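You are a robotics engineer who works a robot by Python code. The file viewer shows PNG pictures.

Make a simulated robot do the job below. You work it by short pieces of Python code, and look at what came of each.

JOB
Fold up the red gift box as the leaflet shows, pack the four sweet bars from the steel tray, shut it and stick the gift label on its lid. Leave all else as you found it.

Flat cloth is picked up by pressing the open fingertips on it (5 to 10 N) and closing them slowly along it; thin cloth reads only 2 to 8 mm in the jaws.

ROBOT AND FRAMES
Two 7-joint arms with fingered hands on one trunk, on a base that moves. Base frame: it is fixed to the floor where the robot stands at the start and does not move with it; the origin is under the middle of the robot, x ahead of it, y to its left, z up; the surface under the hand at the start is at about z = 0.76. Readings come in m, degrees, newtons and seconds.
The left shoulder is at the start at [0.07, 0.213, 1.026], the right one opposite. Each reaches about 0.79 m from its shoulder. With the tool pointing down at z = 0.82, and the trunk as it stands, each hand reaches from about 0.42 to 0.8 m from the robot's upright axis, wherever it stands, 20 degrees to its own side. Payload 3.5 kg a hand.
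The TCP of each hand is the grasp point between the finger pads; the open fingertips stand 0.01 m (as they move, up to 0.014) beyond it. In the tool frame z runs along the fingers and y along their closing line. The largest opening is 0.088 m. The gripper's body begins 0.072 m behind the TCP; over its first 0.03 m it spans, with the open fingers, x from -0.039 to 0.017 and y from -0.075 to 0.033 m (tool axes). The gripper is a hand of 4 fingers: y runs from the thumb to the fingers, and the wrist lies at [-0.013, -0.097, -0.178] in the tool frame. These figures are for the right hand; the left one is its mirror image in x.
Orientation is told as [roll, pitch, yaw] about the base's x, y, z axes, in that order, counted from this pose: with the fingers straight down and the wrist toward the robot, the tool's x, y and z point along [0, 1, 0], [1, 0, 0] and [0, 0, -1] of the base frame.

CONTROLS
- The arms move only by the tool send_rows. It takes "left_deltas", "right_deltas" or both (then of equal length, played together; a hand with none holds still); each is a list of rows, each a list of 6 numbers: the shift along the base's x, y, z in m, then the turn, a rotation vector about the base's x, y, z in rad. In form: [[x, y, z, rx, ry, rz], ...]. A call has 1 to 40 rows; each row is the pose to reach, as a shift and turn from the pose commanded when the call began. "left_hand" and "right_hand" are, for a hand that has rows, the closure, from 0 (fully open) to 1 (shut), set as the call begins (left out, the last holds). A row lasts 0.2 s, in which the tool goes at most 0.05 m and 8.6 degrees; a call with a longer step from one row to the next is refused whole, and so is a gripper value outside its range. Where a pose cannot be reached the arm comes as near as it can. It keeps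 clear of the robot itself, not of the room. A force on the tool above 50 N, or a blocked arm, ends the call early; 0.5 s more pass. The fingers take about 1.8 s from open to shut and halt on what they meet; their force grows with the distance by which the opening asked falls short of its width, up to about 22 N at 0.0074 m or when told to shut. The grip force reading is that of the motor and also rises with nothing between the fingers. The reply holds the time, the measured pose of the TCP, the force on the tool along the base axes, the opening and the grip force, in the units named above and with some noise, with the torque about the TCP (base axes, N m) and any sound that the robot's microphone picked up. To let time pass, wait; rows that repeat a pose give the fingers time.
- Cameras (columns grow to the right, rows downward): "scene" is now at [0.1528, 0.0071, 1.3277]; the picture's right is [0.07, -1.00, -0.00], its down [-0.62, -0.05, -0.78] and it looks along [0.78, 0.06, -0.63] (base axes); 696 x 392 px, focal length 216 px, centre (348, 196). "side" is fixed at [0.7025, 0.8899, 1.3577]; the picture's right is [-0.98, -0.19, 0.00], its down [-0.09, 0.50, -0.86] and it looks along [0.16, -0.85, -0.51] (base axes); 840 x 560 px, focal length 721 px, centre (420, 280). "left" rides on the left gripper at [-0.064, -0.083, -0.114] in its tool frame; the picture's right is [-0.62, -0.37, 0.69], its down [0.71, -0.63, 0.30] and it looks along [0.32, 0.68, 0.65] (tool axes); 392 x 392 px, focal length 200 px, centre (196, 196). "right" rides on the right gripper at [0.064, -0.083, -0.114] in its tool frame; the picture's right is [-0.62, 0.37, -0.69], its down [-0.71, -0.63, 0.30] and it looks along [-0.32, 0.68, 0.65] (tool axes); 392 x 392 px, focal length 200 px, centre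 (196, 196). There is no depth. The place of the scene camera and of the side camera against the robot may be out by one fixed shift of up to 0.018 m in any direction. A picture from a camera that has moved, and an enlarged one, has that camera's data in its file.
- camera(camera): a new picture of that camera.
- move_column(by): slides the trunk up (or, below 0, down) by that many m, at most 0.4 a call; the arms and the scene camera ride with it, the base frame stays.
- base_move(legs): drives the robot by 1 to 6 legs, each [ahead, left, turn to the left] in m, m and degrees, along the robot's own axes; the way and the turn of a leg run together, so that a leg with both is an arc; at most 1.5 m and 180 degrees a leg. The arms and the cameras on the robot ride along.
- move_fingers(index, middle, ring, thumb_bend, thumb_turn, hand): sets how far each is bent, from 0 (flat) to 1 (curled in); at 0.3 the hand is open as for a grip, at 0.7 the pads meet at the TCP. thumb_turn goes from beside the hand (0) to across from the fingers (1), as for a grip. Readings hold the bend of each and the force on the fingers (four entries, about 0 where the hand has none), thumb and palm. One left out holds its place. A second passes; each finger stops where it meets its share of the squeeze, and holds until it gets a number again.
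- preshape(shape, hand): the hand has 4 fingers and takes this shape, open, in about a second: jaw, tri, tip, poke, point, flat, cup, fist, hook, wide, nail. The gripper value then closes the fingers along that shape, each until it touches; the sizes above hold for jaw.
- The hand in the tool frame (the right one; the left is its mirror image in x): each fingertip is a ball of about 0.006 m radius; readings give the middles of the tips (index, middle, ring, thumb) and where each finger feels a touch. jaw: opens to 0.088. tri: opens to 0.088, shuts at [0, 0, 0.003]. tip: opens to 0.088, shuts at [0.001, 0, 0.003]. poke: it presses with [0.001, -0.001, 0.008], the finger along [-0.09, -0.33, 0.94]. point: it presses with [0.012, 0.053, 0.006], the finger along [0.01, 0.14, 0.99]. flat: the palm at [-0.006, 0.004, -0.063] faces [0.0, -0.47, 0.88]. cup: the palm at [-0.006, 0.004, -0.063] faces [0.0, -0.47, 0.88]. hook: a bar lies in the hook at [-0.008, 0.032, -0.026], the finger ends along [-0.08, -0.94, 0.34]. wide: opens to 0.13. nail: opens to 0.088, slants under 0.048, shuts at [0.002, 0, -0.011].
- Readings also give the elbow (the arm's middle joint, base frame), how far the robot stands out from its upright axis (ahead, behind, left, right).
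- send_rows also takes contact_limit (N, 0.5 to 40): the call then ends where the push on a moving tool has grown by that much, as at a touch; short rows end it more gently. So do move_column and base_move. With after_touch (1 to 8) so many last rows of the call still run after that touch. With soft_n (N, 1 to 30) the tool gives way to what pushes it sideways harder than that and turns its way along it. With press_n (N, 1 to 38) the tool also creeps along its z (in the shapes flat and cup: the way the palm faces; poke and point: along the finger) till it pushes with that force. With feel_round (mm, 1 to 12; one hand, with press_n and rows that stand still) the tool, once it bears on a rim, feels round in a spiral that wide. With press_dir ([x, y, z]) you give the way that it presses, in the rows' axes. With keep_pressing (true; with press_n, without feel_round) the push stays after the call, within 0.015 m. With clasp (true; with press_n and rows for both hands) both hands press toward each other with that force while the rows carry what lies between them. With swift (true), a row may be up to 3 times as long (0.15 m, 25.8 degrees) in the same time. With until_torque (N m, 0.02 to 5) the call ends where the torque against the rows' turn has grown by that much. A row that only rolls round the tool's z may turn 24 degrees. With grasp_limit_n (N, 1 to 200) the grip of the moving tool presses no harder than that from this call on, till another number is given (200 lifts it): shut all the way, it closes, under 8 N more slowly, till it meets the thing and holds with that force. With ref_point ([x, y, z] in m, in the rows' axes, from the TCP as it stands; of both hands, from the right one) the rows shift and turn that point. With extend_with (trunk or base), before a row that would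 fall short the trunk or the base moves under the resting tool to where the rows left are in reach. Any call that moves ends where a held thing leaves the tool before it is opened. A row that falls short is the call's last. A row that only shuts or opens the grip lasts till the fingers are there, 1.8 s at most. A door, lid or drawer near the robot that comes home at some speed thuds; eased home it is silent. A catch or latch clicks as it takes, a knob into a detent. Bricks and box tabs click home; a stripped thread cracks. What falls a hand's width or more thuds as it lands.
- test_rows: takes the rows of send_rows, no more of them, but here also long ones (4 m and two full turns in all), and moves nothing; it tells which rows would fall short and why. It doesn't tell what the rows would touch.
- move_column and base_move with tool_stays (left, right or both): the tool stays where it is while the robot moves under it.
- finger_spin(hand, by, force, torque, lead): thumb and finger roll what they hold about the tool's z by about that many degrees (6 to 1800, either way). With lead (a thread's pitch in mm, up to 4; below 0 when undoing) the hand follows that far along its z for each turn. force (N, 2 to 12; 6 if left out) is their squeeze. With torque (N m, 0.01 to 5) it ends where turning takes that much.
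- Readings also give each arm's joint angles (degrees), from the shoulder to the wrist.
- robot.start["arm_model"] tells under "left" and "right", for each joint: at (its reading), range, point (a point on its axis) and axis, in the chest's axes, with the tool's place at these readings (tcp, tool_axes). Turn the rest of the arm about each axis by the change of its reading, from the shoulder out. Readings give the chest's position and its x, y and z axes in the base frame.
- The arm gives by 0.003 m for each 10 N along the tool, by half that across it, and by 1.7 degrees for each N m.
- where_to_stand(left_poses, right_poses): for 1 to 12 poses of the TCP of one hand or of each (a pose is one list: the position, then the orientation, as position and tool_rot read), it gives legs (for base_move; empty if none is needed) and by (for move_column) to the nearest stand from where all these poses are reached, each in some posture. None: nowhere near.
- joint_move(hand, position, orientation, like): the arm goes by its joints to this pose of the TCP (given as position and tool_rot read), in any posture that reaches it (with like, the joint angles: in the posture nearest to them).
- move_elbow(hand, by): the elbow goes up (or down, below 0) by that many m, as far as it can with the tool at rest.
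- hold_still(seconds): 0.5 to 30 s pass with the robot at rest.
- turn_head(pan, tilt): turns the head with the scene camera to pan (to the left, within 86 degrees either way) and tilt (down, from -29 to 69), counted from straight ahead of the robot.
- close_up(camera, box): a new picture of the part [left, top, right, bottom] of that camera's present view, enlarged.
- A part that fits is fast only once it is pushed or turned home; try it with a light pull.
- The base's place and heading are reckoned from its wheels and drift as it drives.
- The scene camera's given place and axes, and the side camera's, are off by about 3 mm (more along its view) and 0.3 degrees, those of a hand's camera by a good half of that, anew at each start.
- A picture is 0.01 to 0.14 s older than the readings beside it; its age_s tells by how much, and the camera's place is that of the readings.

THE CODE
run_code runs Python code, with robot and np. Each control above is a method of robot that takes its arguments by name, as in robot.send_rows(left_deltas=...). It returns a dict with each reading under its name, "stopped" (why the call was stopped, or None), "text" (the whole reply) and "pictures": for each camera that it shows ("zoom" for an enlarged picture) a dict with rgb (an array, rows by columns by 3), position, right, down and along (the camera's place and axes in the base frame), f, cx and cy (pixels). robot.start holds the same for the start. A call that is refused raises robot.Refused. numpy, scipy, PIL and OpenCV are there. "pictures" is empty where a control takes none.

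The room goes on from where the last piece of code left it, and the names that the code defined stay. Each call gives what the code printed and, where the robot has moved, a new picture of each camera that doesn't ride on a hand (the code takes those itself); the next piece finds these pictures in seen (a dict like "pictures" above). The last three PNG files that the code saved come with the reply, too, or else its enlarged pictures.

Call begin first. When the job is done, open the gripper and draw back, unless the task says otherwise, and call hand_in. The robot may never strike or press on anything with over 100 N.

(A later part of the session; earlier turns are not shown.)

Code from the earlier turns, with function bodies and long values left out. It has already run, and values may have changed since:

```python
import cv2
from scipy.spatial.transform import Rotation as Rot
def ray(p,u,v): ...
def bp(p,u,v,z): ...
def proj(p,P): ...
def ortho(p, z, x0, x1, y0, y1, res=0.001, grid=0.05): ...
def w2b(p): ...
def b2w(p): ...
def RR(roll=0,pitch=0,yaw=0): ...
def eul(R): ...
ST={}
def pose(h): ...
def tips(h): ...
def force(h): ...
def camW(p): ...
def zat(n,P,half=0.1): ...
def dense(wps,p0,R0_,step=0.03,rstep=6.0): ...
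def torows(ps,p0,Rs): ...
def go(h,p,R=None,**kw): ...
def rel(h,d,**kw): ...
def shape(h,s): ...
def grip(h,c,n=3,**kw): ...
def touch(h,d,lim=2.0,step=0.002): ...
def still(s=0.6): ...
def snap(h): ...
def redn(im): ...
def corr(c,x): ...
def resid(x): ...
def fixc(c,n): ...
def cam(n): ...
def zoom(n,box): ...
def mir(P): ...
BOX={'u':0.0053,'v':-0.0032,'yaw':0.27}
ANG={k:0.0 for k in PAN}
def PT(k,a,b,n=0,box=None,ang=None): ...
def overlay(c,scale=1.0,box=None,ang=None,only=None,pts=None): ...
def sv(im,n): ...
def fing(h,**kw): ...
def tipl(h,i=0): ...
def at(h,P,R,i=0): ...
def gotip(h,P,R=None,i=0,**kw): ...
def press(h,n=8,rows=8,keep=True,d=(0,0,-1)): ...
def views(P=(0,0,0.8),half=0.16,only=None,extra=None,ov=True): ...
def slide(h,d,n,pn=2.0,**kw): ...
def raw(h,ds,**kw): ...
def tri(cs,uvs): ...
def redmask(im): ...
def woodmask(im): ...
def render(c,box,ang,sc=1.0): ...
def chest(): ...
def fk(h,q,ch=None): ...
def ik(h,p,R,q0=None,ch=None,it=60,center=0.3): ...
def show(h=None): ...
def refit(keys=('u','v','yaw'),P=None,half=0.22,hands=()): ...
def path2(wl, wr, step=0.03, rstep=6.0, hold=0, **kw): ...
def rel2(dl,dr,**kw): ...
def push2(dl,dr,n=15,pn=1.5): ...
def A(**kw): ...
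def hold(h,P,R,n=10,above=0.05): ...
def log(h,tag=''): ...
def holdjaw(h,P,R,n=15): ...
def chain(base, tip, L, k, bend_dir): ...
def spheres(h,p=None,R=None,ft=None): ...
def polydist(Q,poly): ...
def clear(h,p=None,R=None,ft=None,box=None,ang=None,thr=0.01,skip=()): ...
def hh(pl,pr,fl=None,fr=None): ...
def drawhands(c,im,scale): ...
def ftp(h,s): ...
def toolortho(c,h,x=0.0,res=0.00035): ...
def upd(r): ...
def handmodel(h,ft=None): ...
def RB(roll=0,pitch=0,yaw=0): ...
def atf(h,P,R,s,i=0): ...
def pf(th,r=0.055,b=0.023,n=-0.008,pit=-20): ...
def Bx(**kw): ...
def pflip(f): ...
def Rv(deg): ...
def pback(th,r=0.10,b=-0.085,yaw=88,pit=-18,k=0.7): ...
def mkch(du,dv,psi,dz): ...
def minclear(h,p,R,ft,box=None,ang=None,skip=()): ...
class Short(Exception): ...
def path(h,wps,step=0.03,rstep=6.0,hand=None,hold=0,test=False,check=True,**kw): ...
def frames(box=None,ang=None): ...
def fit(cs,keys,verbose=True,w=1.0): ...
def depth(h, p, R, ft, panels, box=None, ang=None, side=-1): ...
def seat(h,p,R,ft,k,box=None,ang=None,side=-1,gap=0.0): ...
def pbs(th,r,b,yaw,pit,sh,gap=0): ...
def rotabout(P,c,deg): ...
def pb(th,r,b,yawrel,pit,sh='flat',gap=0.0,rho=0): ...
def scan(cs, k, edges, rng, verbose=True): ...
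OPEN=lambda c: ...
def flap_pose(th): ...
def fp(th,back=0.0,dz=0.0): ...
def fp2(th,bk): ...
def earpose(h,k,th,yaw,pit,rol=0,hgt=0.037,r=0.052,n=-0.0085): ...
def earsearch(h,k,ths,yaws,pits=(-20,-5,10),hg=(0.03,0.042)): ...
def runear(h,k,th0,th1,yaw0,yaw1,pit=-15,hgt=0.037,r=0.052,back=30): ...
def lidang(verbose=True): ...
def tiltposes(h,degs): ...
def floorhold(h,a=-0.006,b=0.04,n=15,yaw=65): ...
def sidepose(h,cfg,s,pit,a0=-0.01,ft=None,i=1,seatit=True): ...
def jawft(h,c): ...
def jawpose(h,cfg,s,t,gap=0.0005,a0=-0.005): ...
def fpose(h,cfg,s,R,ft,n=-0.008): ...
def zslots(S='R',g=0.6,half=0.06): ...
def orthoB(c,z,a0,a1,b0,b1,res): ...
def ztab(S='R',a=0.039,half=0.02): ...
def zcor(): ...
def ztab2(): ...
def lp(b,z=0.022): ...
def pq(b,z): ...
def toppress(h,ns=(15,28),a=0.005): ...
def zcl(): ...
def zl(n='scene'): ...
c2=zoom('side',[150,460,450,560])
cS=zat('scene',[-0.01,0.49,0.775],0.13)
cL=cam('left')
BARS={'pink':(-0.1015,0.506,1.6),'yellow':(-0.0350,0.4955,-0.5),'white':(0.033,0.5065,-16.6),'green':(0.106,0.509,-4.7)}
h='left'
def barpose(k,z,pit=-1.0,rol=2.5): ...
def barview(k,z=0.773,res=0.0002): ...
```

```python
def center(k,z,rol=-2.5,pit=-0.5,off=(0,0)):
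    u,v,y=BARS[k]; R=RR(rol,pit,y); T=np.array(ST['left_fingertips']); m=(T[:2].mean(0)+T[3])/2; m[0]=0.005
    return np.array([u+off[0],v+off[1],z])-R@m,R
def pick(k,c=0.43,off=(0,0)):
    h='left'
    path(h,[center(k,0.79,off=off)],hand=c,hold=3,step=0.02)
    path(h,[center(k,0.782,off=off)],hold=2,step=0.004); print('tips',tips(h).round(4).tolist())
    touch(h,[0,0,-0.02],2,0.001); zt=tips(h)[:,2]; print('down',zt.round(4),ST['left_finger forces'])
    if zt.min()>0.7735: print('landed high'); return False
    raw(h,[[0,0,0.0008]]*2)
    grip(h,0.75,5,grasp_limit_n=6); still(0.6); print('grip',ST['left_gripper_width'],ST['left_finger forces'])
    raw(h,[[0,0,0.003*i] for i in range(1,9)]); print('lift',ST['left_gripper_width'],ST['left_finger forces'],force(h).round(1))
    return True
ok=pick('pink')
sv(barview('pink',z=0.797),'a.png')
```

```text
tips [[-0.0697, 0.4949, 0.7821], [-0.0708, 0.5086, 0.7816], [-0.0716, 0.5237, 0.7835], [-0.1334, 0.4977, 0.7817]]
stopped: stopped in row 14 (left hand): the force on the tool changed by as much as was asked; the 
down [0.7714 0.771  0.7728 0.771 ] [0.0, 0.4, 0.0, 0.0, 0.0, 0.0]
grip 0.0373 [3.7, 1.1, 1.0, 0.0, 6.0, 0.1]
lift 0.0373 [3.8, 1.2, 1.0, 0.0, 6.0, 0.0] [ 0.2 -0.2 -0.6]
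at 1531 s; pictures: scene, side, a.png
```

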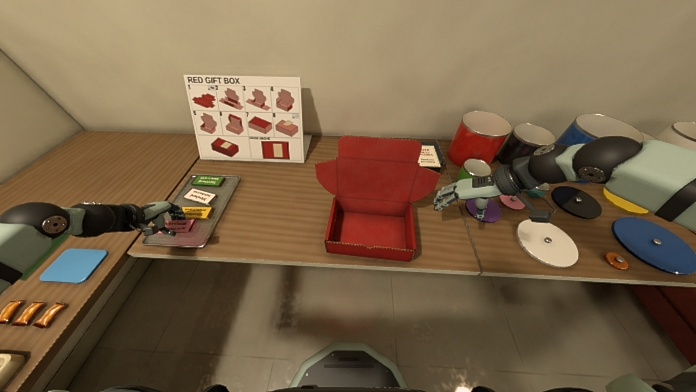

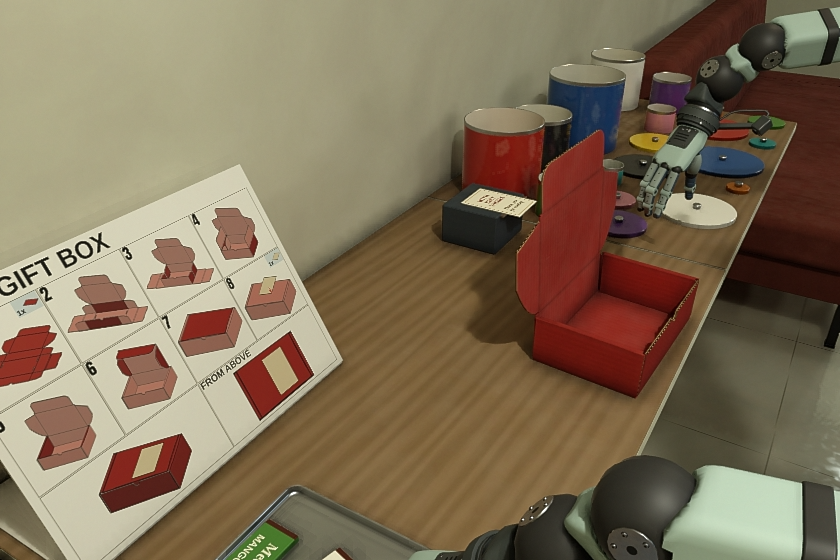

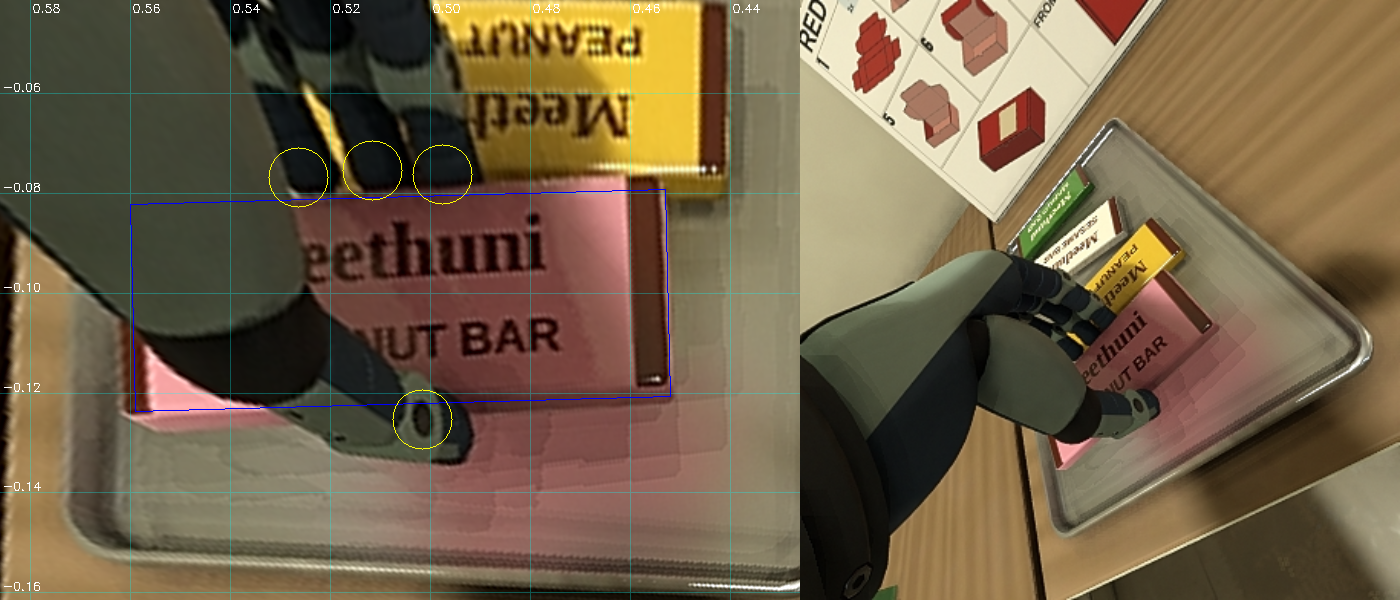

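```python
SPOT={'pink':(-0.0696,-14,0.0),'yellow':(-0.0232,-12,0.0),'white':(0.0696,12,0.0),'green':(0.0232,0,0.0085)}
A0=0.007
def placepose(b,pit,dz,a=A0):
    R=RB(-2.5,pit-0.5,-90); T=np.array(ST['left_fingertips']); m=(T[:2].mean(0)+T[3])/2; m[0]=0.005
    zc=0.0085+0.0255*abs(np.sin(np.radians(pit)))+dz
    return PT('floor',a,b,zc)-R@m,R
for k,(b,pit,dz) in SPOT.items():
    pl=placepose(b,pit,dz); print(k,np.round(ik('left',*pl)[1:],3),clear('left',*pl,jawft('left',0.5),thr=0.015))
```

```text
pink [ 0.     0.    28.806] {'floor': ('t3', 2), 'eBR': ('m2', -4), 'eFR': ('i2', 8), 'SR': ('m1', -2), 'PR': ('m1', -1), 'IR': ('m2', -6), 'table': ('t3', 5)}
yellow [ 0.     0.    33.667] {'floor': ('t3', 2), 'table': ('t3', 5)}
white [ 0.     0.    32.278] {'floor': ('m3', 2), 'eBL': ('t2', 6), 'eFL': ('t2', 7), 'SL': ('t2', 6), 'PL': ('t1', 2), 'IL': ('t2', -3), 'table': ('m3', 5)}
green [ 0.     0.    33.855] {'floor': ('m3', 11), 'table': ('m3', 14)}
at 1531 s; pictures: none, as the robot has not moved
```

```python
def carry_place(b,pit,dz,openc=0.47):
    h='left'; p,R=pose(h)
    pl=placepose(b,pit,dz); print('clear',clear(h,*pl,jawft(h,openc),thr=0.01))
    up=pl[0].copy(); up[2]=0.875
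    path(h,[([p[0],p[1],0.86],R),([-0.10,0.27,0.885],RR(-2.5,0,-50)),(up+[0,0.02,0],RB(-2.5,0,-90))],step=0.025)
    print('held',ST['left_gripper_width'],ST['left_finger forces'])
    path(h,[(up,pl[1]),(pl[0]+[0,0,0.012],pl[1])],step=0.012,hold=1)
    path(h,[pl],step=0.003,hold=2); log(h,'down'); print(tips(h).round(4).tolist())
    grip(h,openc,4); log(h,'open')
    rel(h,[0,0,0.02],step=0.005)
    return pl
def boxview():
    c=zat('scene',PT('floor',0,0,0.01),0.085); c2=zat('side',PT('floor',0,0,0.02),0.11)
    sv(np.hstack([orthoB(c,0.0105,-0.085,0.085,-0.125,0.125,0.00028),cv2.resize(c2['rgb'],(910,607))[:608]][:1]),'a.png'); sv(c2['rgb'],'b.png')
pl=carry_place(-0.055,-14,0.0)
sv(overlay(cam('left'),2,only=['floor']),'c.png')
rel('left',[0,0.02,0.075]); rel('left',[0,0.17,0.0])
cs=refit(['u','v','yaw'],P=[-0.07,-0.04,0.82]); boxview()
```

```text
clear {'floor': ('t3', 2), 'eBR': ('m2', 10), 'PR': ('m1', 8), 'IR': ('m1', 3), 'table': ('t3', 5)}
held 0.038 [3.6, 2.0, 0.9, 0.1, 6.4, 0.1]
down F [ 0.8 -1.1 -0.7] ff [3.5, 1.5, 0.6, 0.0, 5.9, 0.1] hold [-0.2  0.8 -0.7]
[[-0.1119, -0.1343, 0.7843], [-0.0974, -0.1357, 0.7829], [-0.0834, -0.1373, 0.7855], [-0.1024, -0.0868, 0.7727]]
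open F [-0.3  0.   0.8] ff [0.0, 0.1, 0.0, 0.0, 0.1, 0.0] hold [ 0.4  0.  -0.1]
fit {'u': -0.1017, 'v': -0.0583, 'yaw': -6.3} 6979
at 1548 s; pictures: scene, side, c.png, a.png, b.png
```

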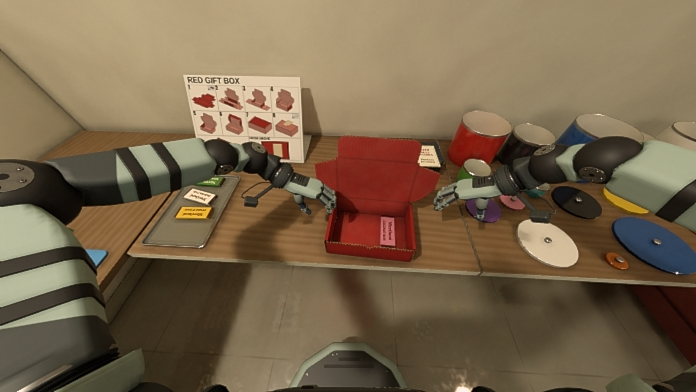

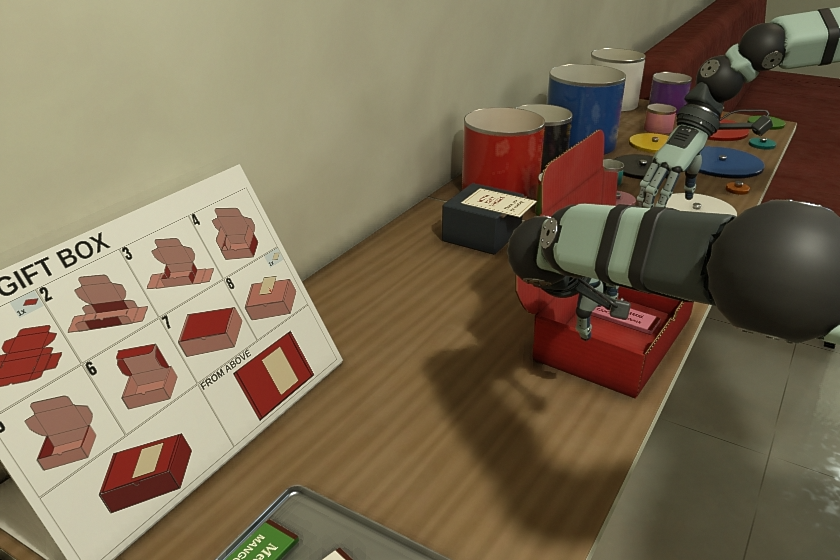

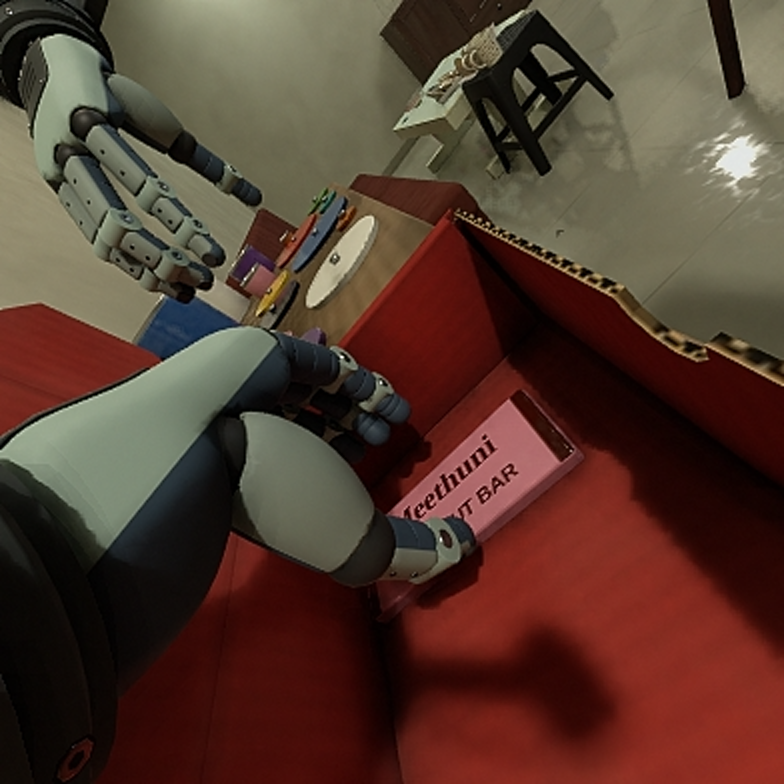

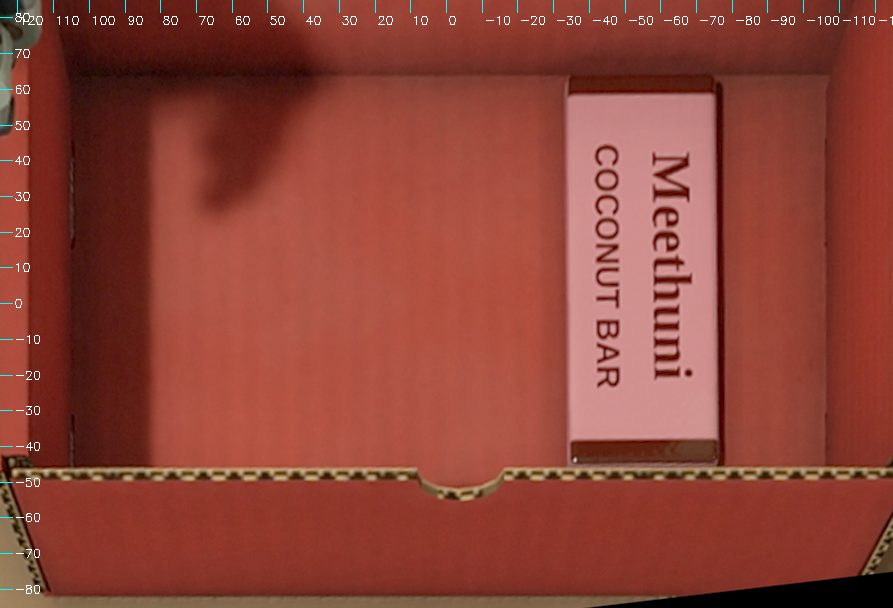

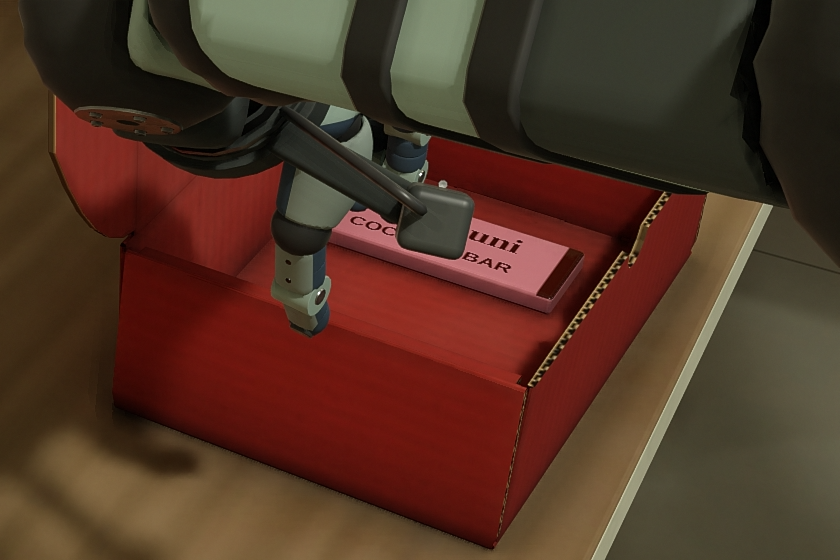

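```python
h='left'
grip(h,0.66,3)
Rn=RB(-2.5,-20,-90)
def tp(b,z,a=0.0095): return at(h,PT('floor',a,b,z),Rn,3)
print(clear(h,*tp(-0.0425,0.0085),thr=0.012),(tp(-0.0425,0.0085)[0]+np.array(ST['left_fingertips'])@Rn.T)[:,2].round(4))
path(h,[tp(-0.018,0.10),tp(-0.018,0.025)],step=0.02); path(h,[tp(-0.018,0.0085)],step=0.004,hold=1)
path(h,[tp(-0.0425,0.0085)],step=0.002,hold=2); log(h)
path(h,[tp(-0.03,0.012),tp(-0.02,0.10)],step=0.012)
path(h,[([-0.10,0.27,0.885],RR(-2.5,0,-50)),center('yellow',0.85)],hand=0.45)
path(h,[center('yellow',0.80)],hold=2,step=0.015)
boxview(); sv(barview('yellow'),'c.png')
```

```text
{'floor': ('t3', 2), 'eBR': ('m1', 9), 'SR': ('m1', 12), 'PR': ('m1', 9), 'IR': ('m1', 3), 'lid': ('wrist', 12), 'table': ('t3', 5)} [0.7845 0.7844 0.7867 0.7715]
 F [ 0.4 -0.6  0.6] ff [0.1, 0.0, 0.0, 0.0, 0.7, 0.1] hold [-0.4  0.4 -0.3]
at 1566 s; pictures: scene, side, a.png, b.png, c.png
```

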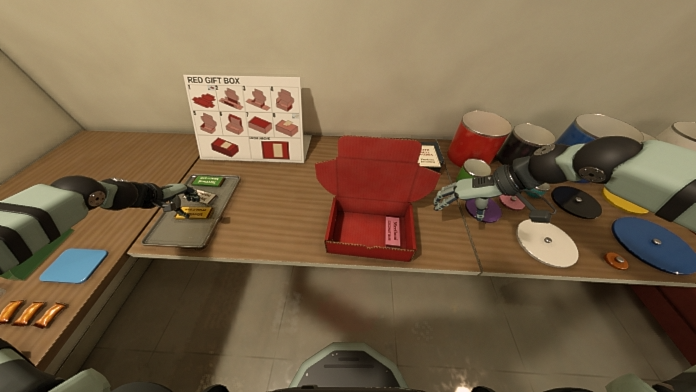

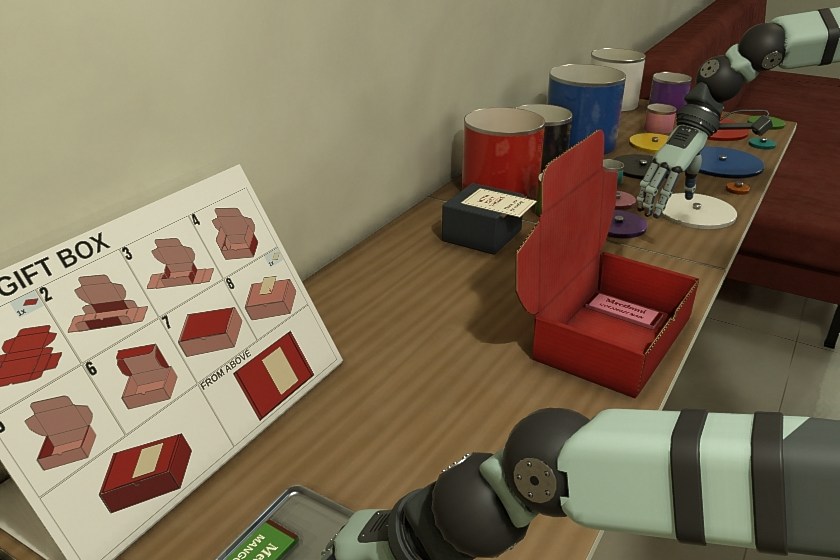

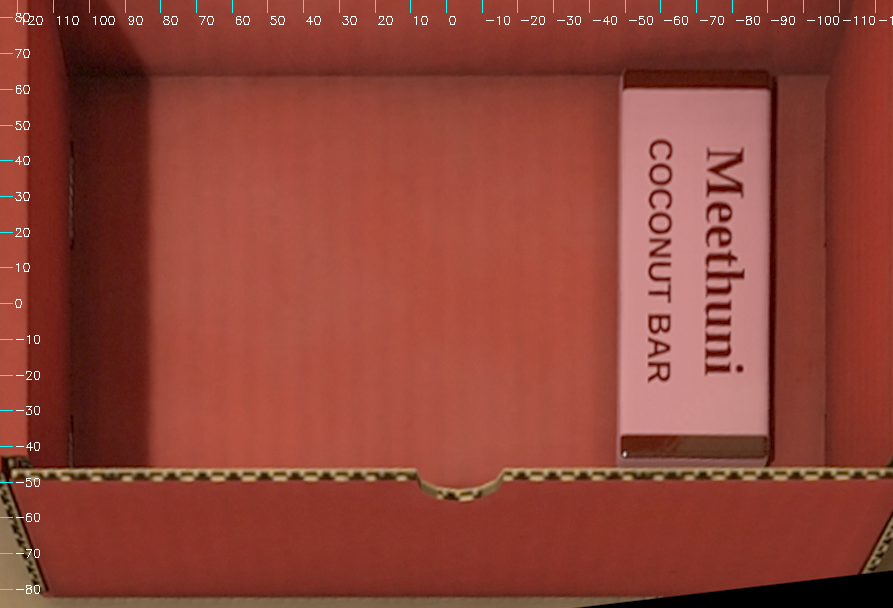

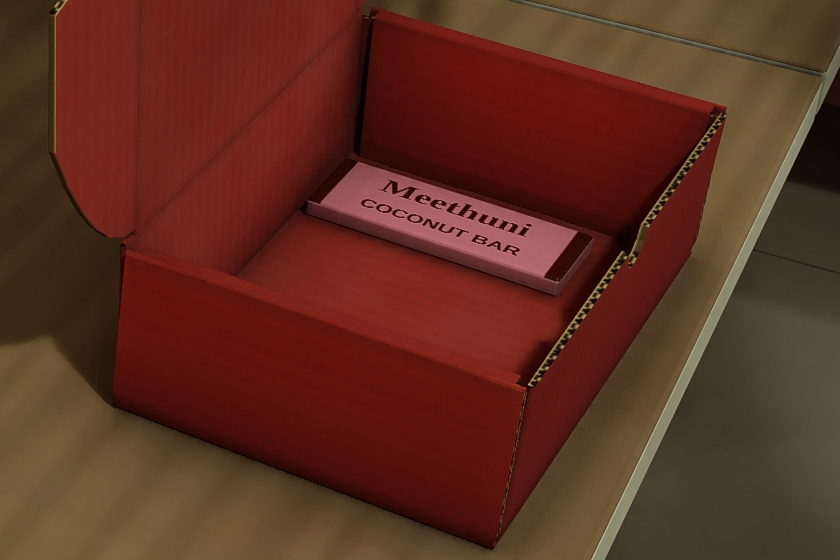

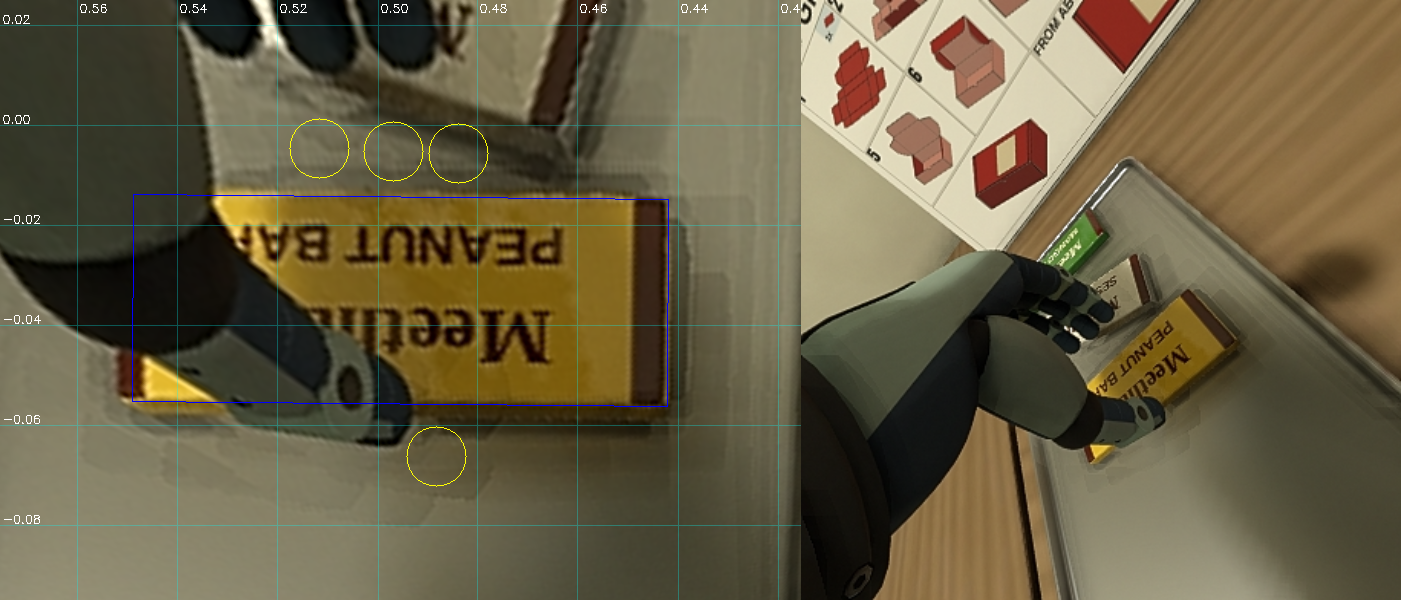

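```python
show('left'); show('right')
print(BOX, ANG, BARS)
barview('yellow')
```

```text
left p [-0.0352  0.4883  0.8011] rpy [-2.4 -0.6 -0.3] F [-0.3  0.2 -0.4] ff [0.0, 0.0, 0.0, 0.0, 0.1, 0.0] w 0.0467 jaw
   q [126.8, 69.4, 34.4, 81.0, 33.3, -9.3, -73.2] [148.4, 59.0, 28.8, 106.8, 35.9, -38.2, -103.3]
right p [-0.1203 -0.2668  0.8966] rpy [-0.2  0.1 69.7] F [-0.  -0.6 -0.3] ff [0.0, 0.0, 0.1, 0.0, 0.1, 0.0] w 0.0862 jaw
   q [126.8, 69.4, 34.4, 81.0, 33.3, -9.3, -73.2] [148.4, 59.0, 28.8, 106.8, 35.9, -38.2, -103.3]
{'u': -0.10171829689333405, 'v': -0.05827063295105798, 'yaw': -6.330411460337679, 'dz': 0, 'pitch': 0, 'roll': 0} {'floor': 0.0, 'F': 90, 'B': 88.70431149849742, 'eBL': 89.0, 'eFL': 90.0, 'SL': 90, 'PL': 92, 'IL': 88, 'eBR': 91, 'eFR': 87, 'SR': 90, 'PR': 92, 'IR': 88, 'lid': -2.6581238657353614, 'T': 0.6790709020736101, 'fL': -3, 'fR': 0.0} {'pink': (-0.1015, 0.506, 1.6), 'yellow': (-0.035, 0.4955, -0.5), 'white': (0.033, 0.5065, -16.6), 'green': (0.106, 0.509, -4.7)}
at 1566 s; pictures: none, as the robot has not moved
```

```python
sv(barview('yellow'),'c.png')
ok=pick('yellow',off=(-0.001,0.004))
sv(np.hstack([cv2.resize(cam('left')['rgb'],(600,600)),cv2.resize(zat('scene',[0.0,0.5,0.78],0.12)['rgb'],(800,600))]),'a.png')
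```

```text
tips [[-0.0073, 0.4865, 0.782], [-0.0066, 0.5009, 0.782], [-0.0066, 0.5147, 0.7837], [-0.0693, 0.4926, 0.7831]]
stopped: stopped in row 14 (left hand): the force on the tool changed by as much as was asked; the 
down [0.7718 0.7718 0.7735 0.7728] [0.0, 1.2, 0.1, 0.0, 0.0, 0.0]
grip 0.0373 [3.4, 1.3, 1.0, 0.0, 5.7, 0.0]
lift 0.037 [3.0, 1.2, 1.4, 0.0, 5.7, 0.0] [ 0.1 -0.8 -0.1]
at 1576 s; pictures: scene, side, c.png, a.png
```

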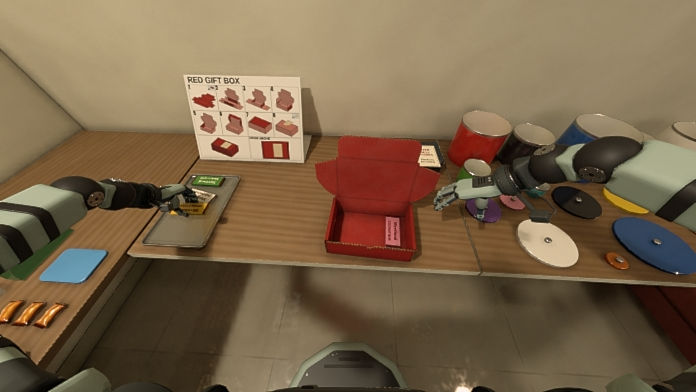

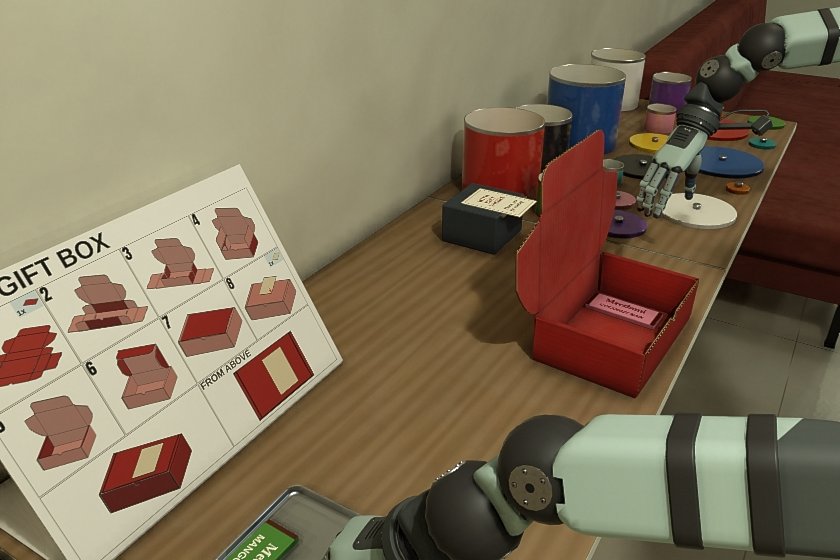

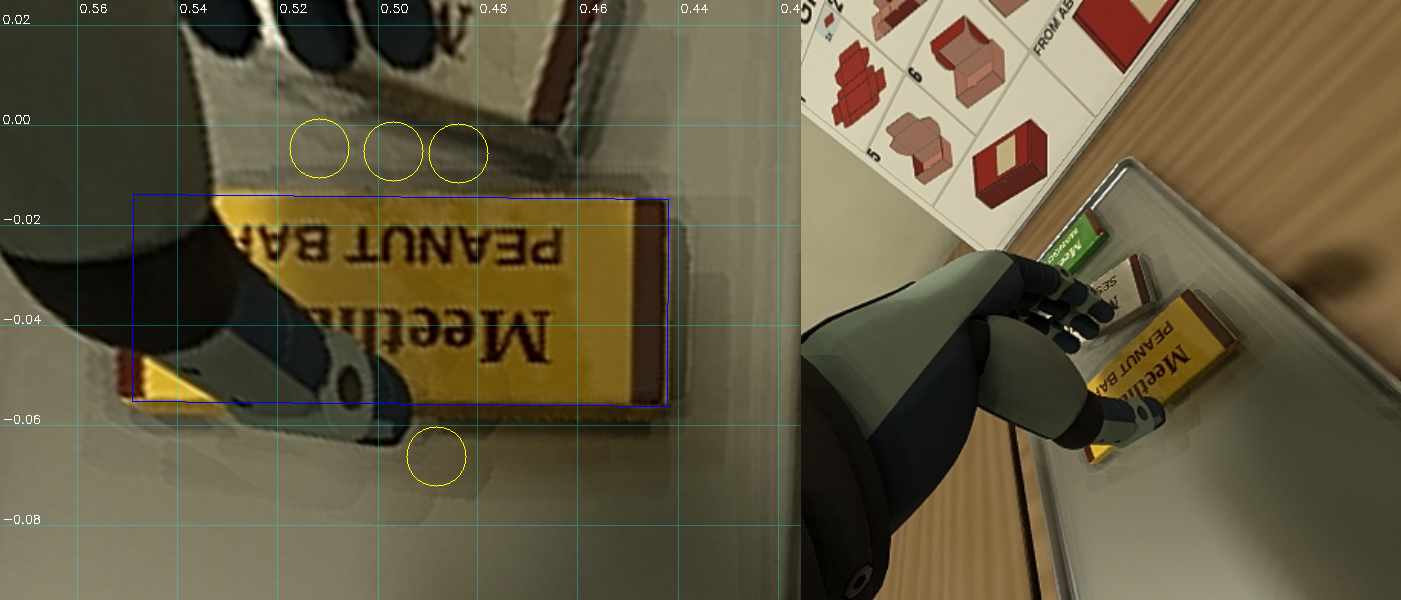

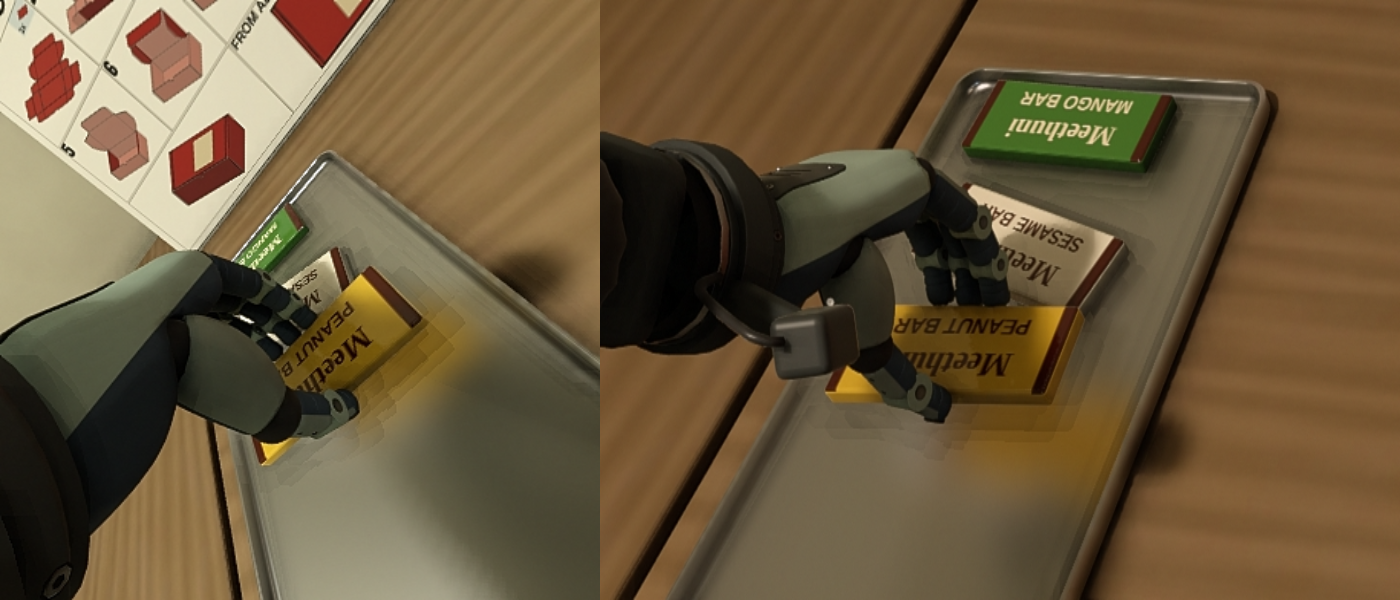

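```python
for b,pit in [(0.058,12),(0.062,12),(0.062,16),(0.066,16)]:
    pl=placepose(b,pit,0.001); print(b,pit,clear('left',*pl,jawft('left',0.47),thr=0.012), ik('left',*pl)[1:])
pl=carry_place(0.058,12,0.001)
rel('left',[0,0.0,0.075]); 
sv(np.hstack([cv2.resize(cam('left')['rgb'],(600,600)),cv2.resize(zat('scene',PT('floor',0,0,0.01),0.1)['rgb'],(800,600))]),'a.png')
```

```text
0.058 12 {'floor': ('m3', 3), 'IL': ('t2', 8), 'table': ('m3', 6)} (np.float64(3.551780125836931e-16), np.float64(1.962913687267249e-14), np.float64(31.51010572097708))
0.062 12 {'floor': ('m3', 3), 'PL': ('t1', 9), 'IL': ('t2', 4), 'table': ('m3', 6)} (np.float64(3.571616704969033e-16), np.float64(4.172738660679284e-14), np.float64(31.977747641328875))
0.062 16 {'floor': ('m3', 3), 'IL': ('t2', 6), 'table': ('m3', 6)} (np.float64(1.8125629531510922e-16), np.float64(1.42154715383777e-14), np.float64(29.292154750194364))
0.066 16 {'floor': ('m3', 3), 'eBL': ('t2', 11), 'eFL': ('t2', 11), 'SL': ('t2', 11), 'PL': ('t1', 9), 'IL': ('t2', 2), 'table': ('m3', 6)} (np.float64(2.6789545314967084e-16), np.float64(2.4179026250682047e-14), np.float64(29.775480254858035))
clear {'floor': ('m3', 3), 'IL': ('t2', 8), 'table': ('m3', 6)}
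held 0.0355 [2.9, 1.7, 0.9, 0.0, 5.7, 0.0]
down F [ 0.2 -0.8  0. ] ff [3.3, 1.4, 1.0, 0.1, 5.7, 0.1] hold [-0.2 -0.8 -0.3]
[[-0.1002, -0.0266, 0.7737], [-0.0855, -0.0291, 0.7741], [-0.0731, -0.0289, 0.7762], [-0.0907, 0.0227, 0.7846]]
open F [-0.2 -0.1 -0.3] ff [0.1, 0.0, 0.0, 0.1, 0.0, 0.1] hold [ 0.2 -0.5 -0.5]
at 1589 s; pictures: scene, side, a.png
```

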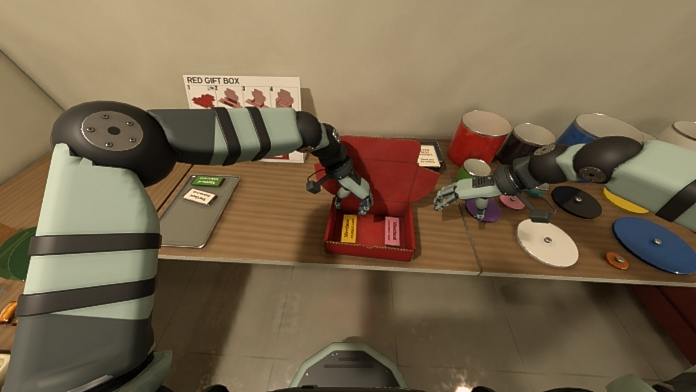

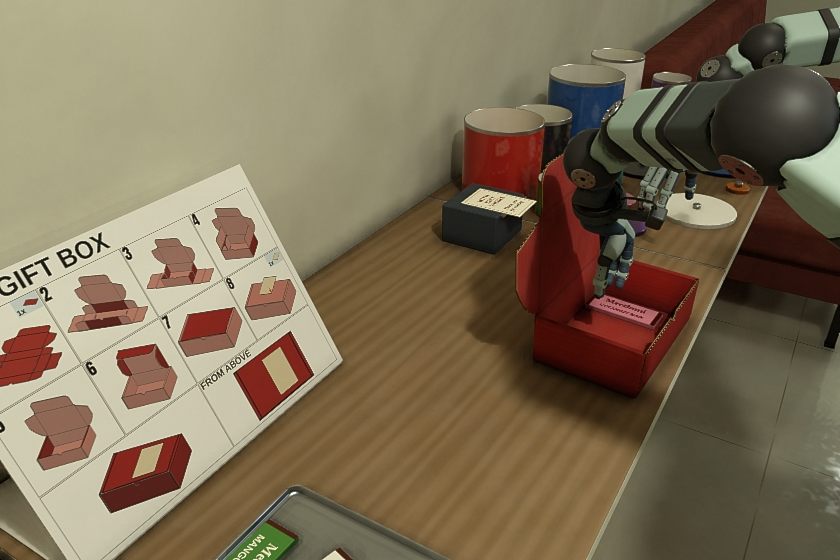

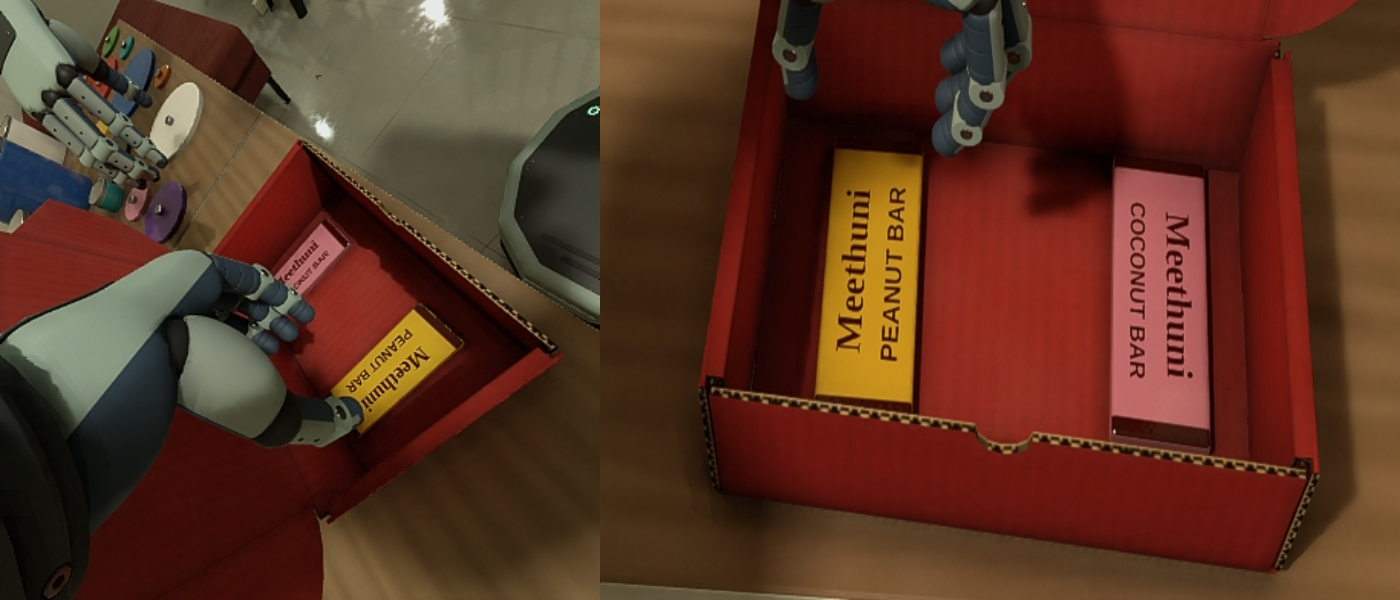

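```python
boxview()
h='left'
for pit in (14,20):
  Rn=RB(-2.5,pit,-90)
  ft=jawft(h,0.66)
  for b in (0.026,0.044):
    P=PT('floor',0.0,b,0.0085); p=P-Rn@np.array(ft[:2]).mean(0)
    print(pit,b,clear(h,p,Rn,ft,thr=0.012), [(p+Rn@np.array(t)).round(4).tolist() for t in ft])
```

```text
14 0.026 {'floor': ('m3', 2), 'table': ('m3', 5)} [[-0.1058, -0.0316, 0.772], [-0.0919, -0.0332, 0.771], [-0.0779, -0.0354, 0.7733], [-0.0962, 0.0098, 0.7827]]
14 0.044 {'floor': ('m3', 2), 'PL': ('t1', 11), 'IL': ('t2', 7), 'table': ('m3', 5)} [[-0.1038, -0.0137, 0.772], [-0.0899, -0.0154, 0.771], [-0.076, -0.0175, 0.7733], [-0.0942, 0.0277, 0.7827]]
20 0.026 {'floor': ('m3', 2), 'table': ('m3', 5)} [[-0.1058, -0.0317, 0.772], [-0.0919, -0.0332, 0.771], [-0.078, -0.0356, 0.7732], [-0.0963, 0.0084, 0.787]]
20 0.044 {'floor': ('m3', 2), 'IL': ('t2', 11), 'table': ('m3', 5)} [[-0.1038, -0.0138, 0.772], [-0.0899, -0.0153, 0.771], [-0.076, -0.0177, 0.7732], [-0.0943, 0.0263, 0.787]]
at 1589 s; pictures: a.png, b.png
```

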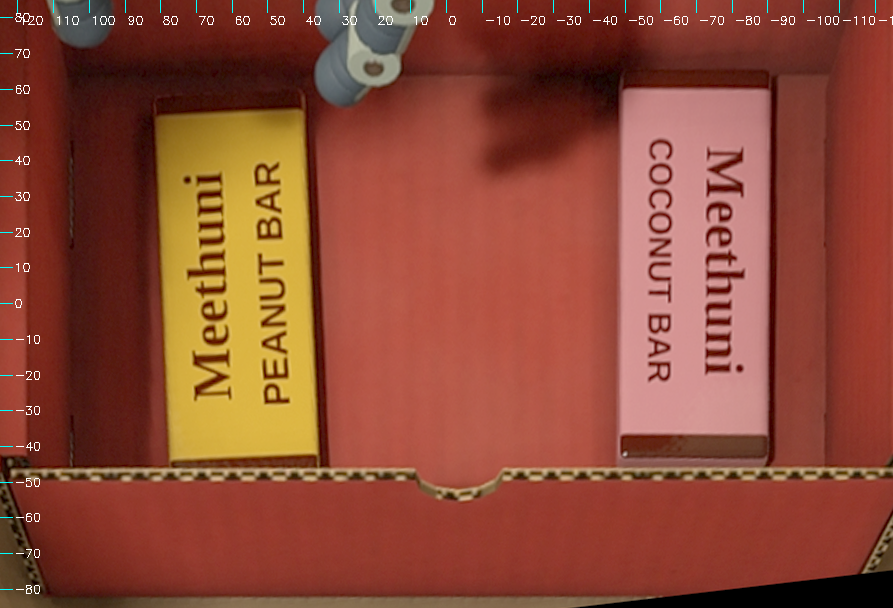

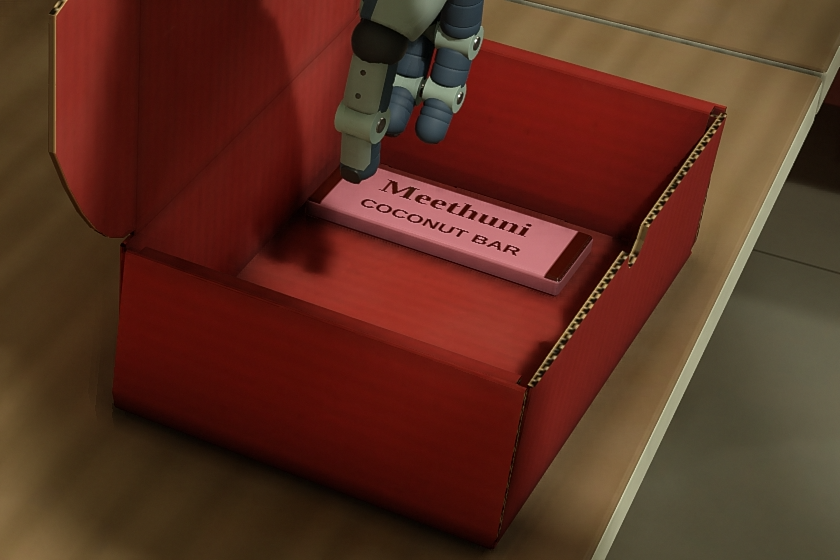

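```python
h='left'
Rn=RB(-2.5,19,-90)
def fp(a,b,z=0.0085):
    T=np.array(ST['left_fingertips']); return (PT('floor',a,b,z)-Rn@T[:2].mean(0),Rn)
grip(h,0.66,5)
path(h,[fp(-0.003,0.022,0.06),fp(-0.003,0.022,0.02)],step=0.015)
path(h,[fp(-0.003,0.022)],step=0.004,hold=1); log(h,'down')
path(h,[fp(-0.003,0.0425)],step=0.002,hold=2,contact_limit=4); log(h,'nudged')
path(h,[fp(-0.003,0.03),fp(-0.003,0.025,0.09)],step=0.012)
path(h,[([-0.09,0.12,0.92],RR(-2.5,0,-85))],hand=0.43)
boxview()
```

```text
down F [-0.2 -0.5 -0.3] ff [0.0, 0.0, 0.0, 0.0, 0.0, 0.0] hold [-0.1  0.5 -0.3]
nudged F [-0.2  0.4  0.4] ff [0.0, 0.0, 0.0, 0.0, 0.0, 0.0] hold [-0.5  0.7 -0.2]
at 1600 s; pictures: scene, side, a.png, b.png
```

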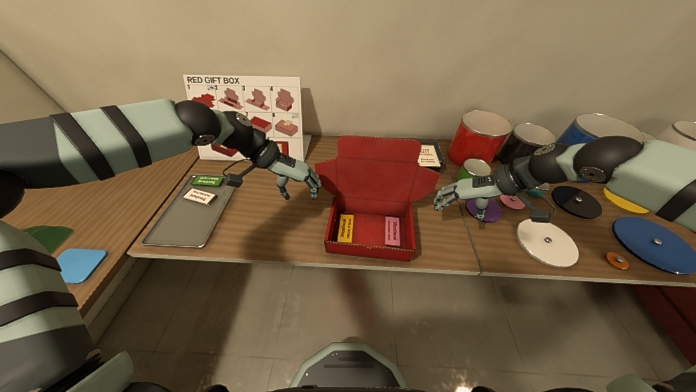

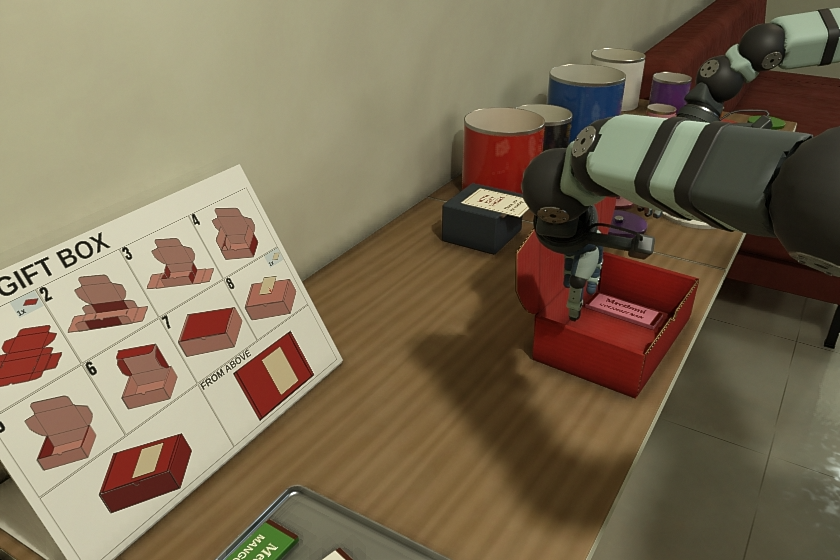

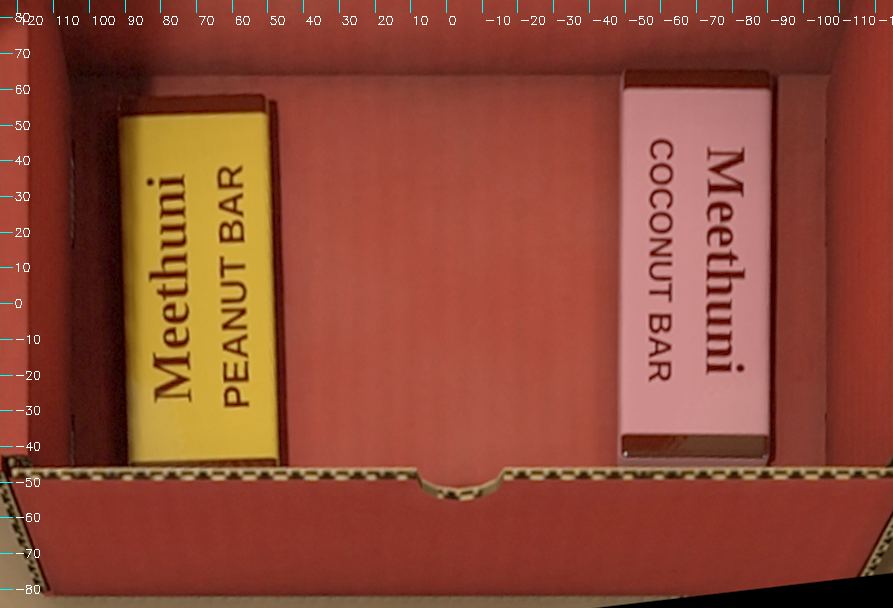

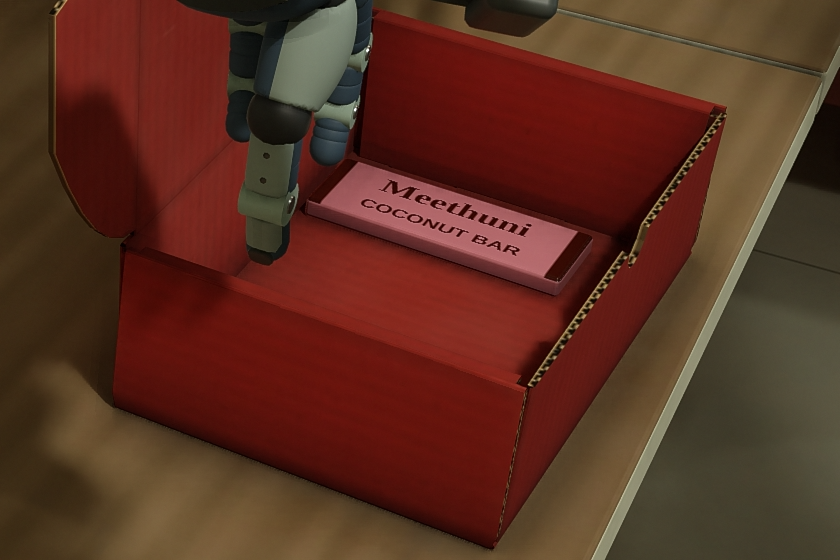

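```python
def trayview():
    c=zat('scene',[0.03,0.5,0.773],0.12); res=0.0003
    im=ortho(c,0.773,-0.06,0.16,0.39,0.61,res,0.02)
    for k in ('white','green'):
        u,v,y=BARS[k]
        R=Rot.from_euler('z',y,degrees=True).as_matrix()[:2,:2]
        P=np.array([[1,1],[1,-1],[-1,-1],[-1,1]])*[0.0207,0.0535]@R.T+[u,v]
        cv2.polylines(im,[np.round(np.stack([(0.61-P[:,1])/res,(0.16-P[:,0])/res],1)).astype(np.int32)],True,(0,0,255),1)
    return im
sv(trayview(),'a.png')
path('left',[([-0.06,0.3,0.89],RR(-2.5,0,-45)),center('white',0.84),center('white',0.80)],hand=0.43,hold=2,step=0.03)
sv(barview('white'),'b.png')
```

```text
at 1605 s; pictures: scene, side, a.png, b.png
```

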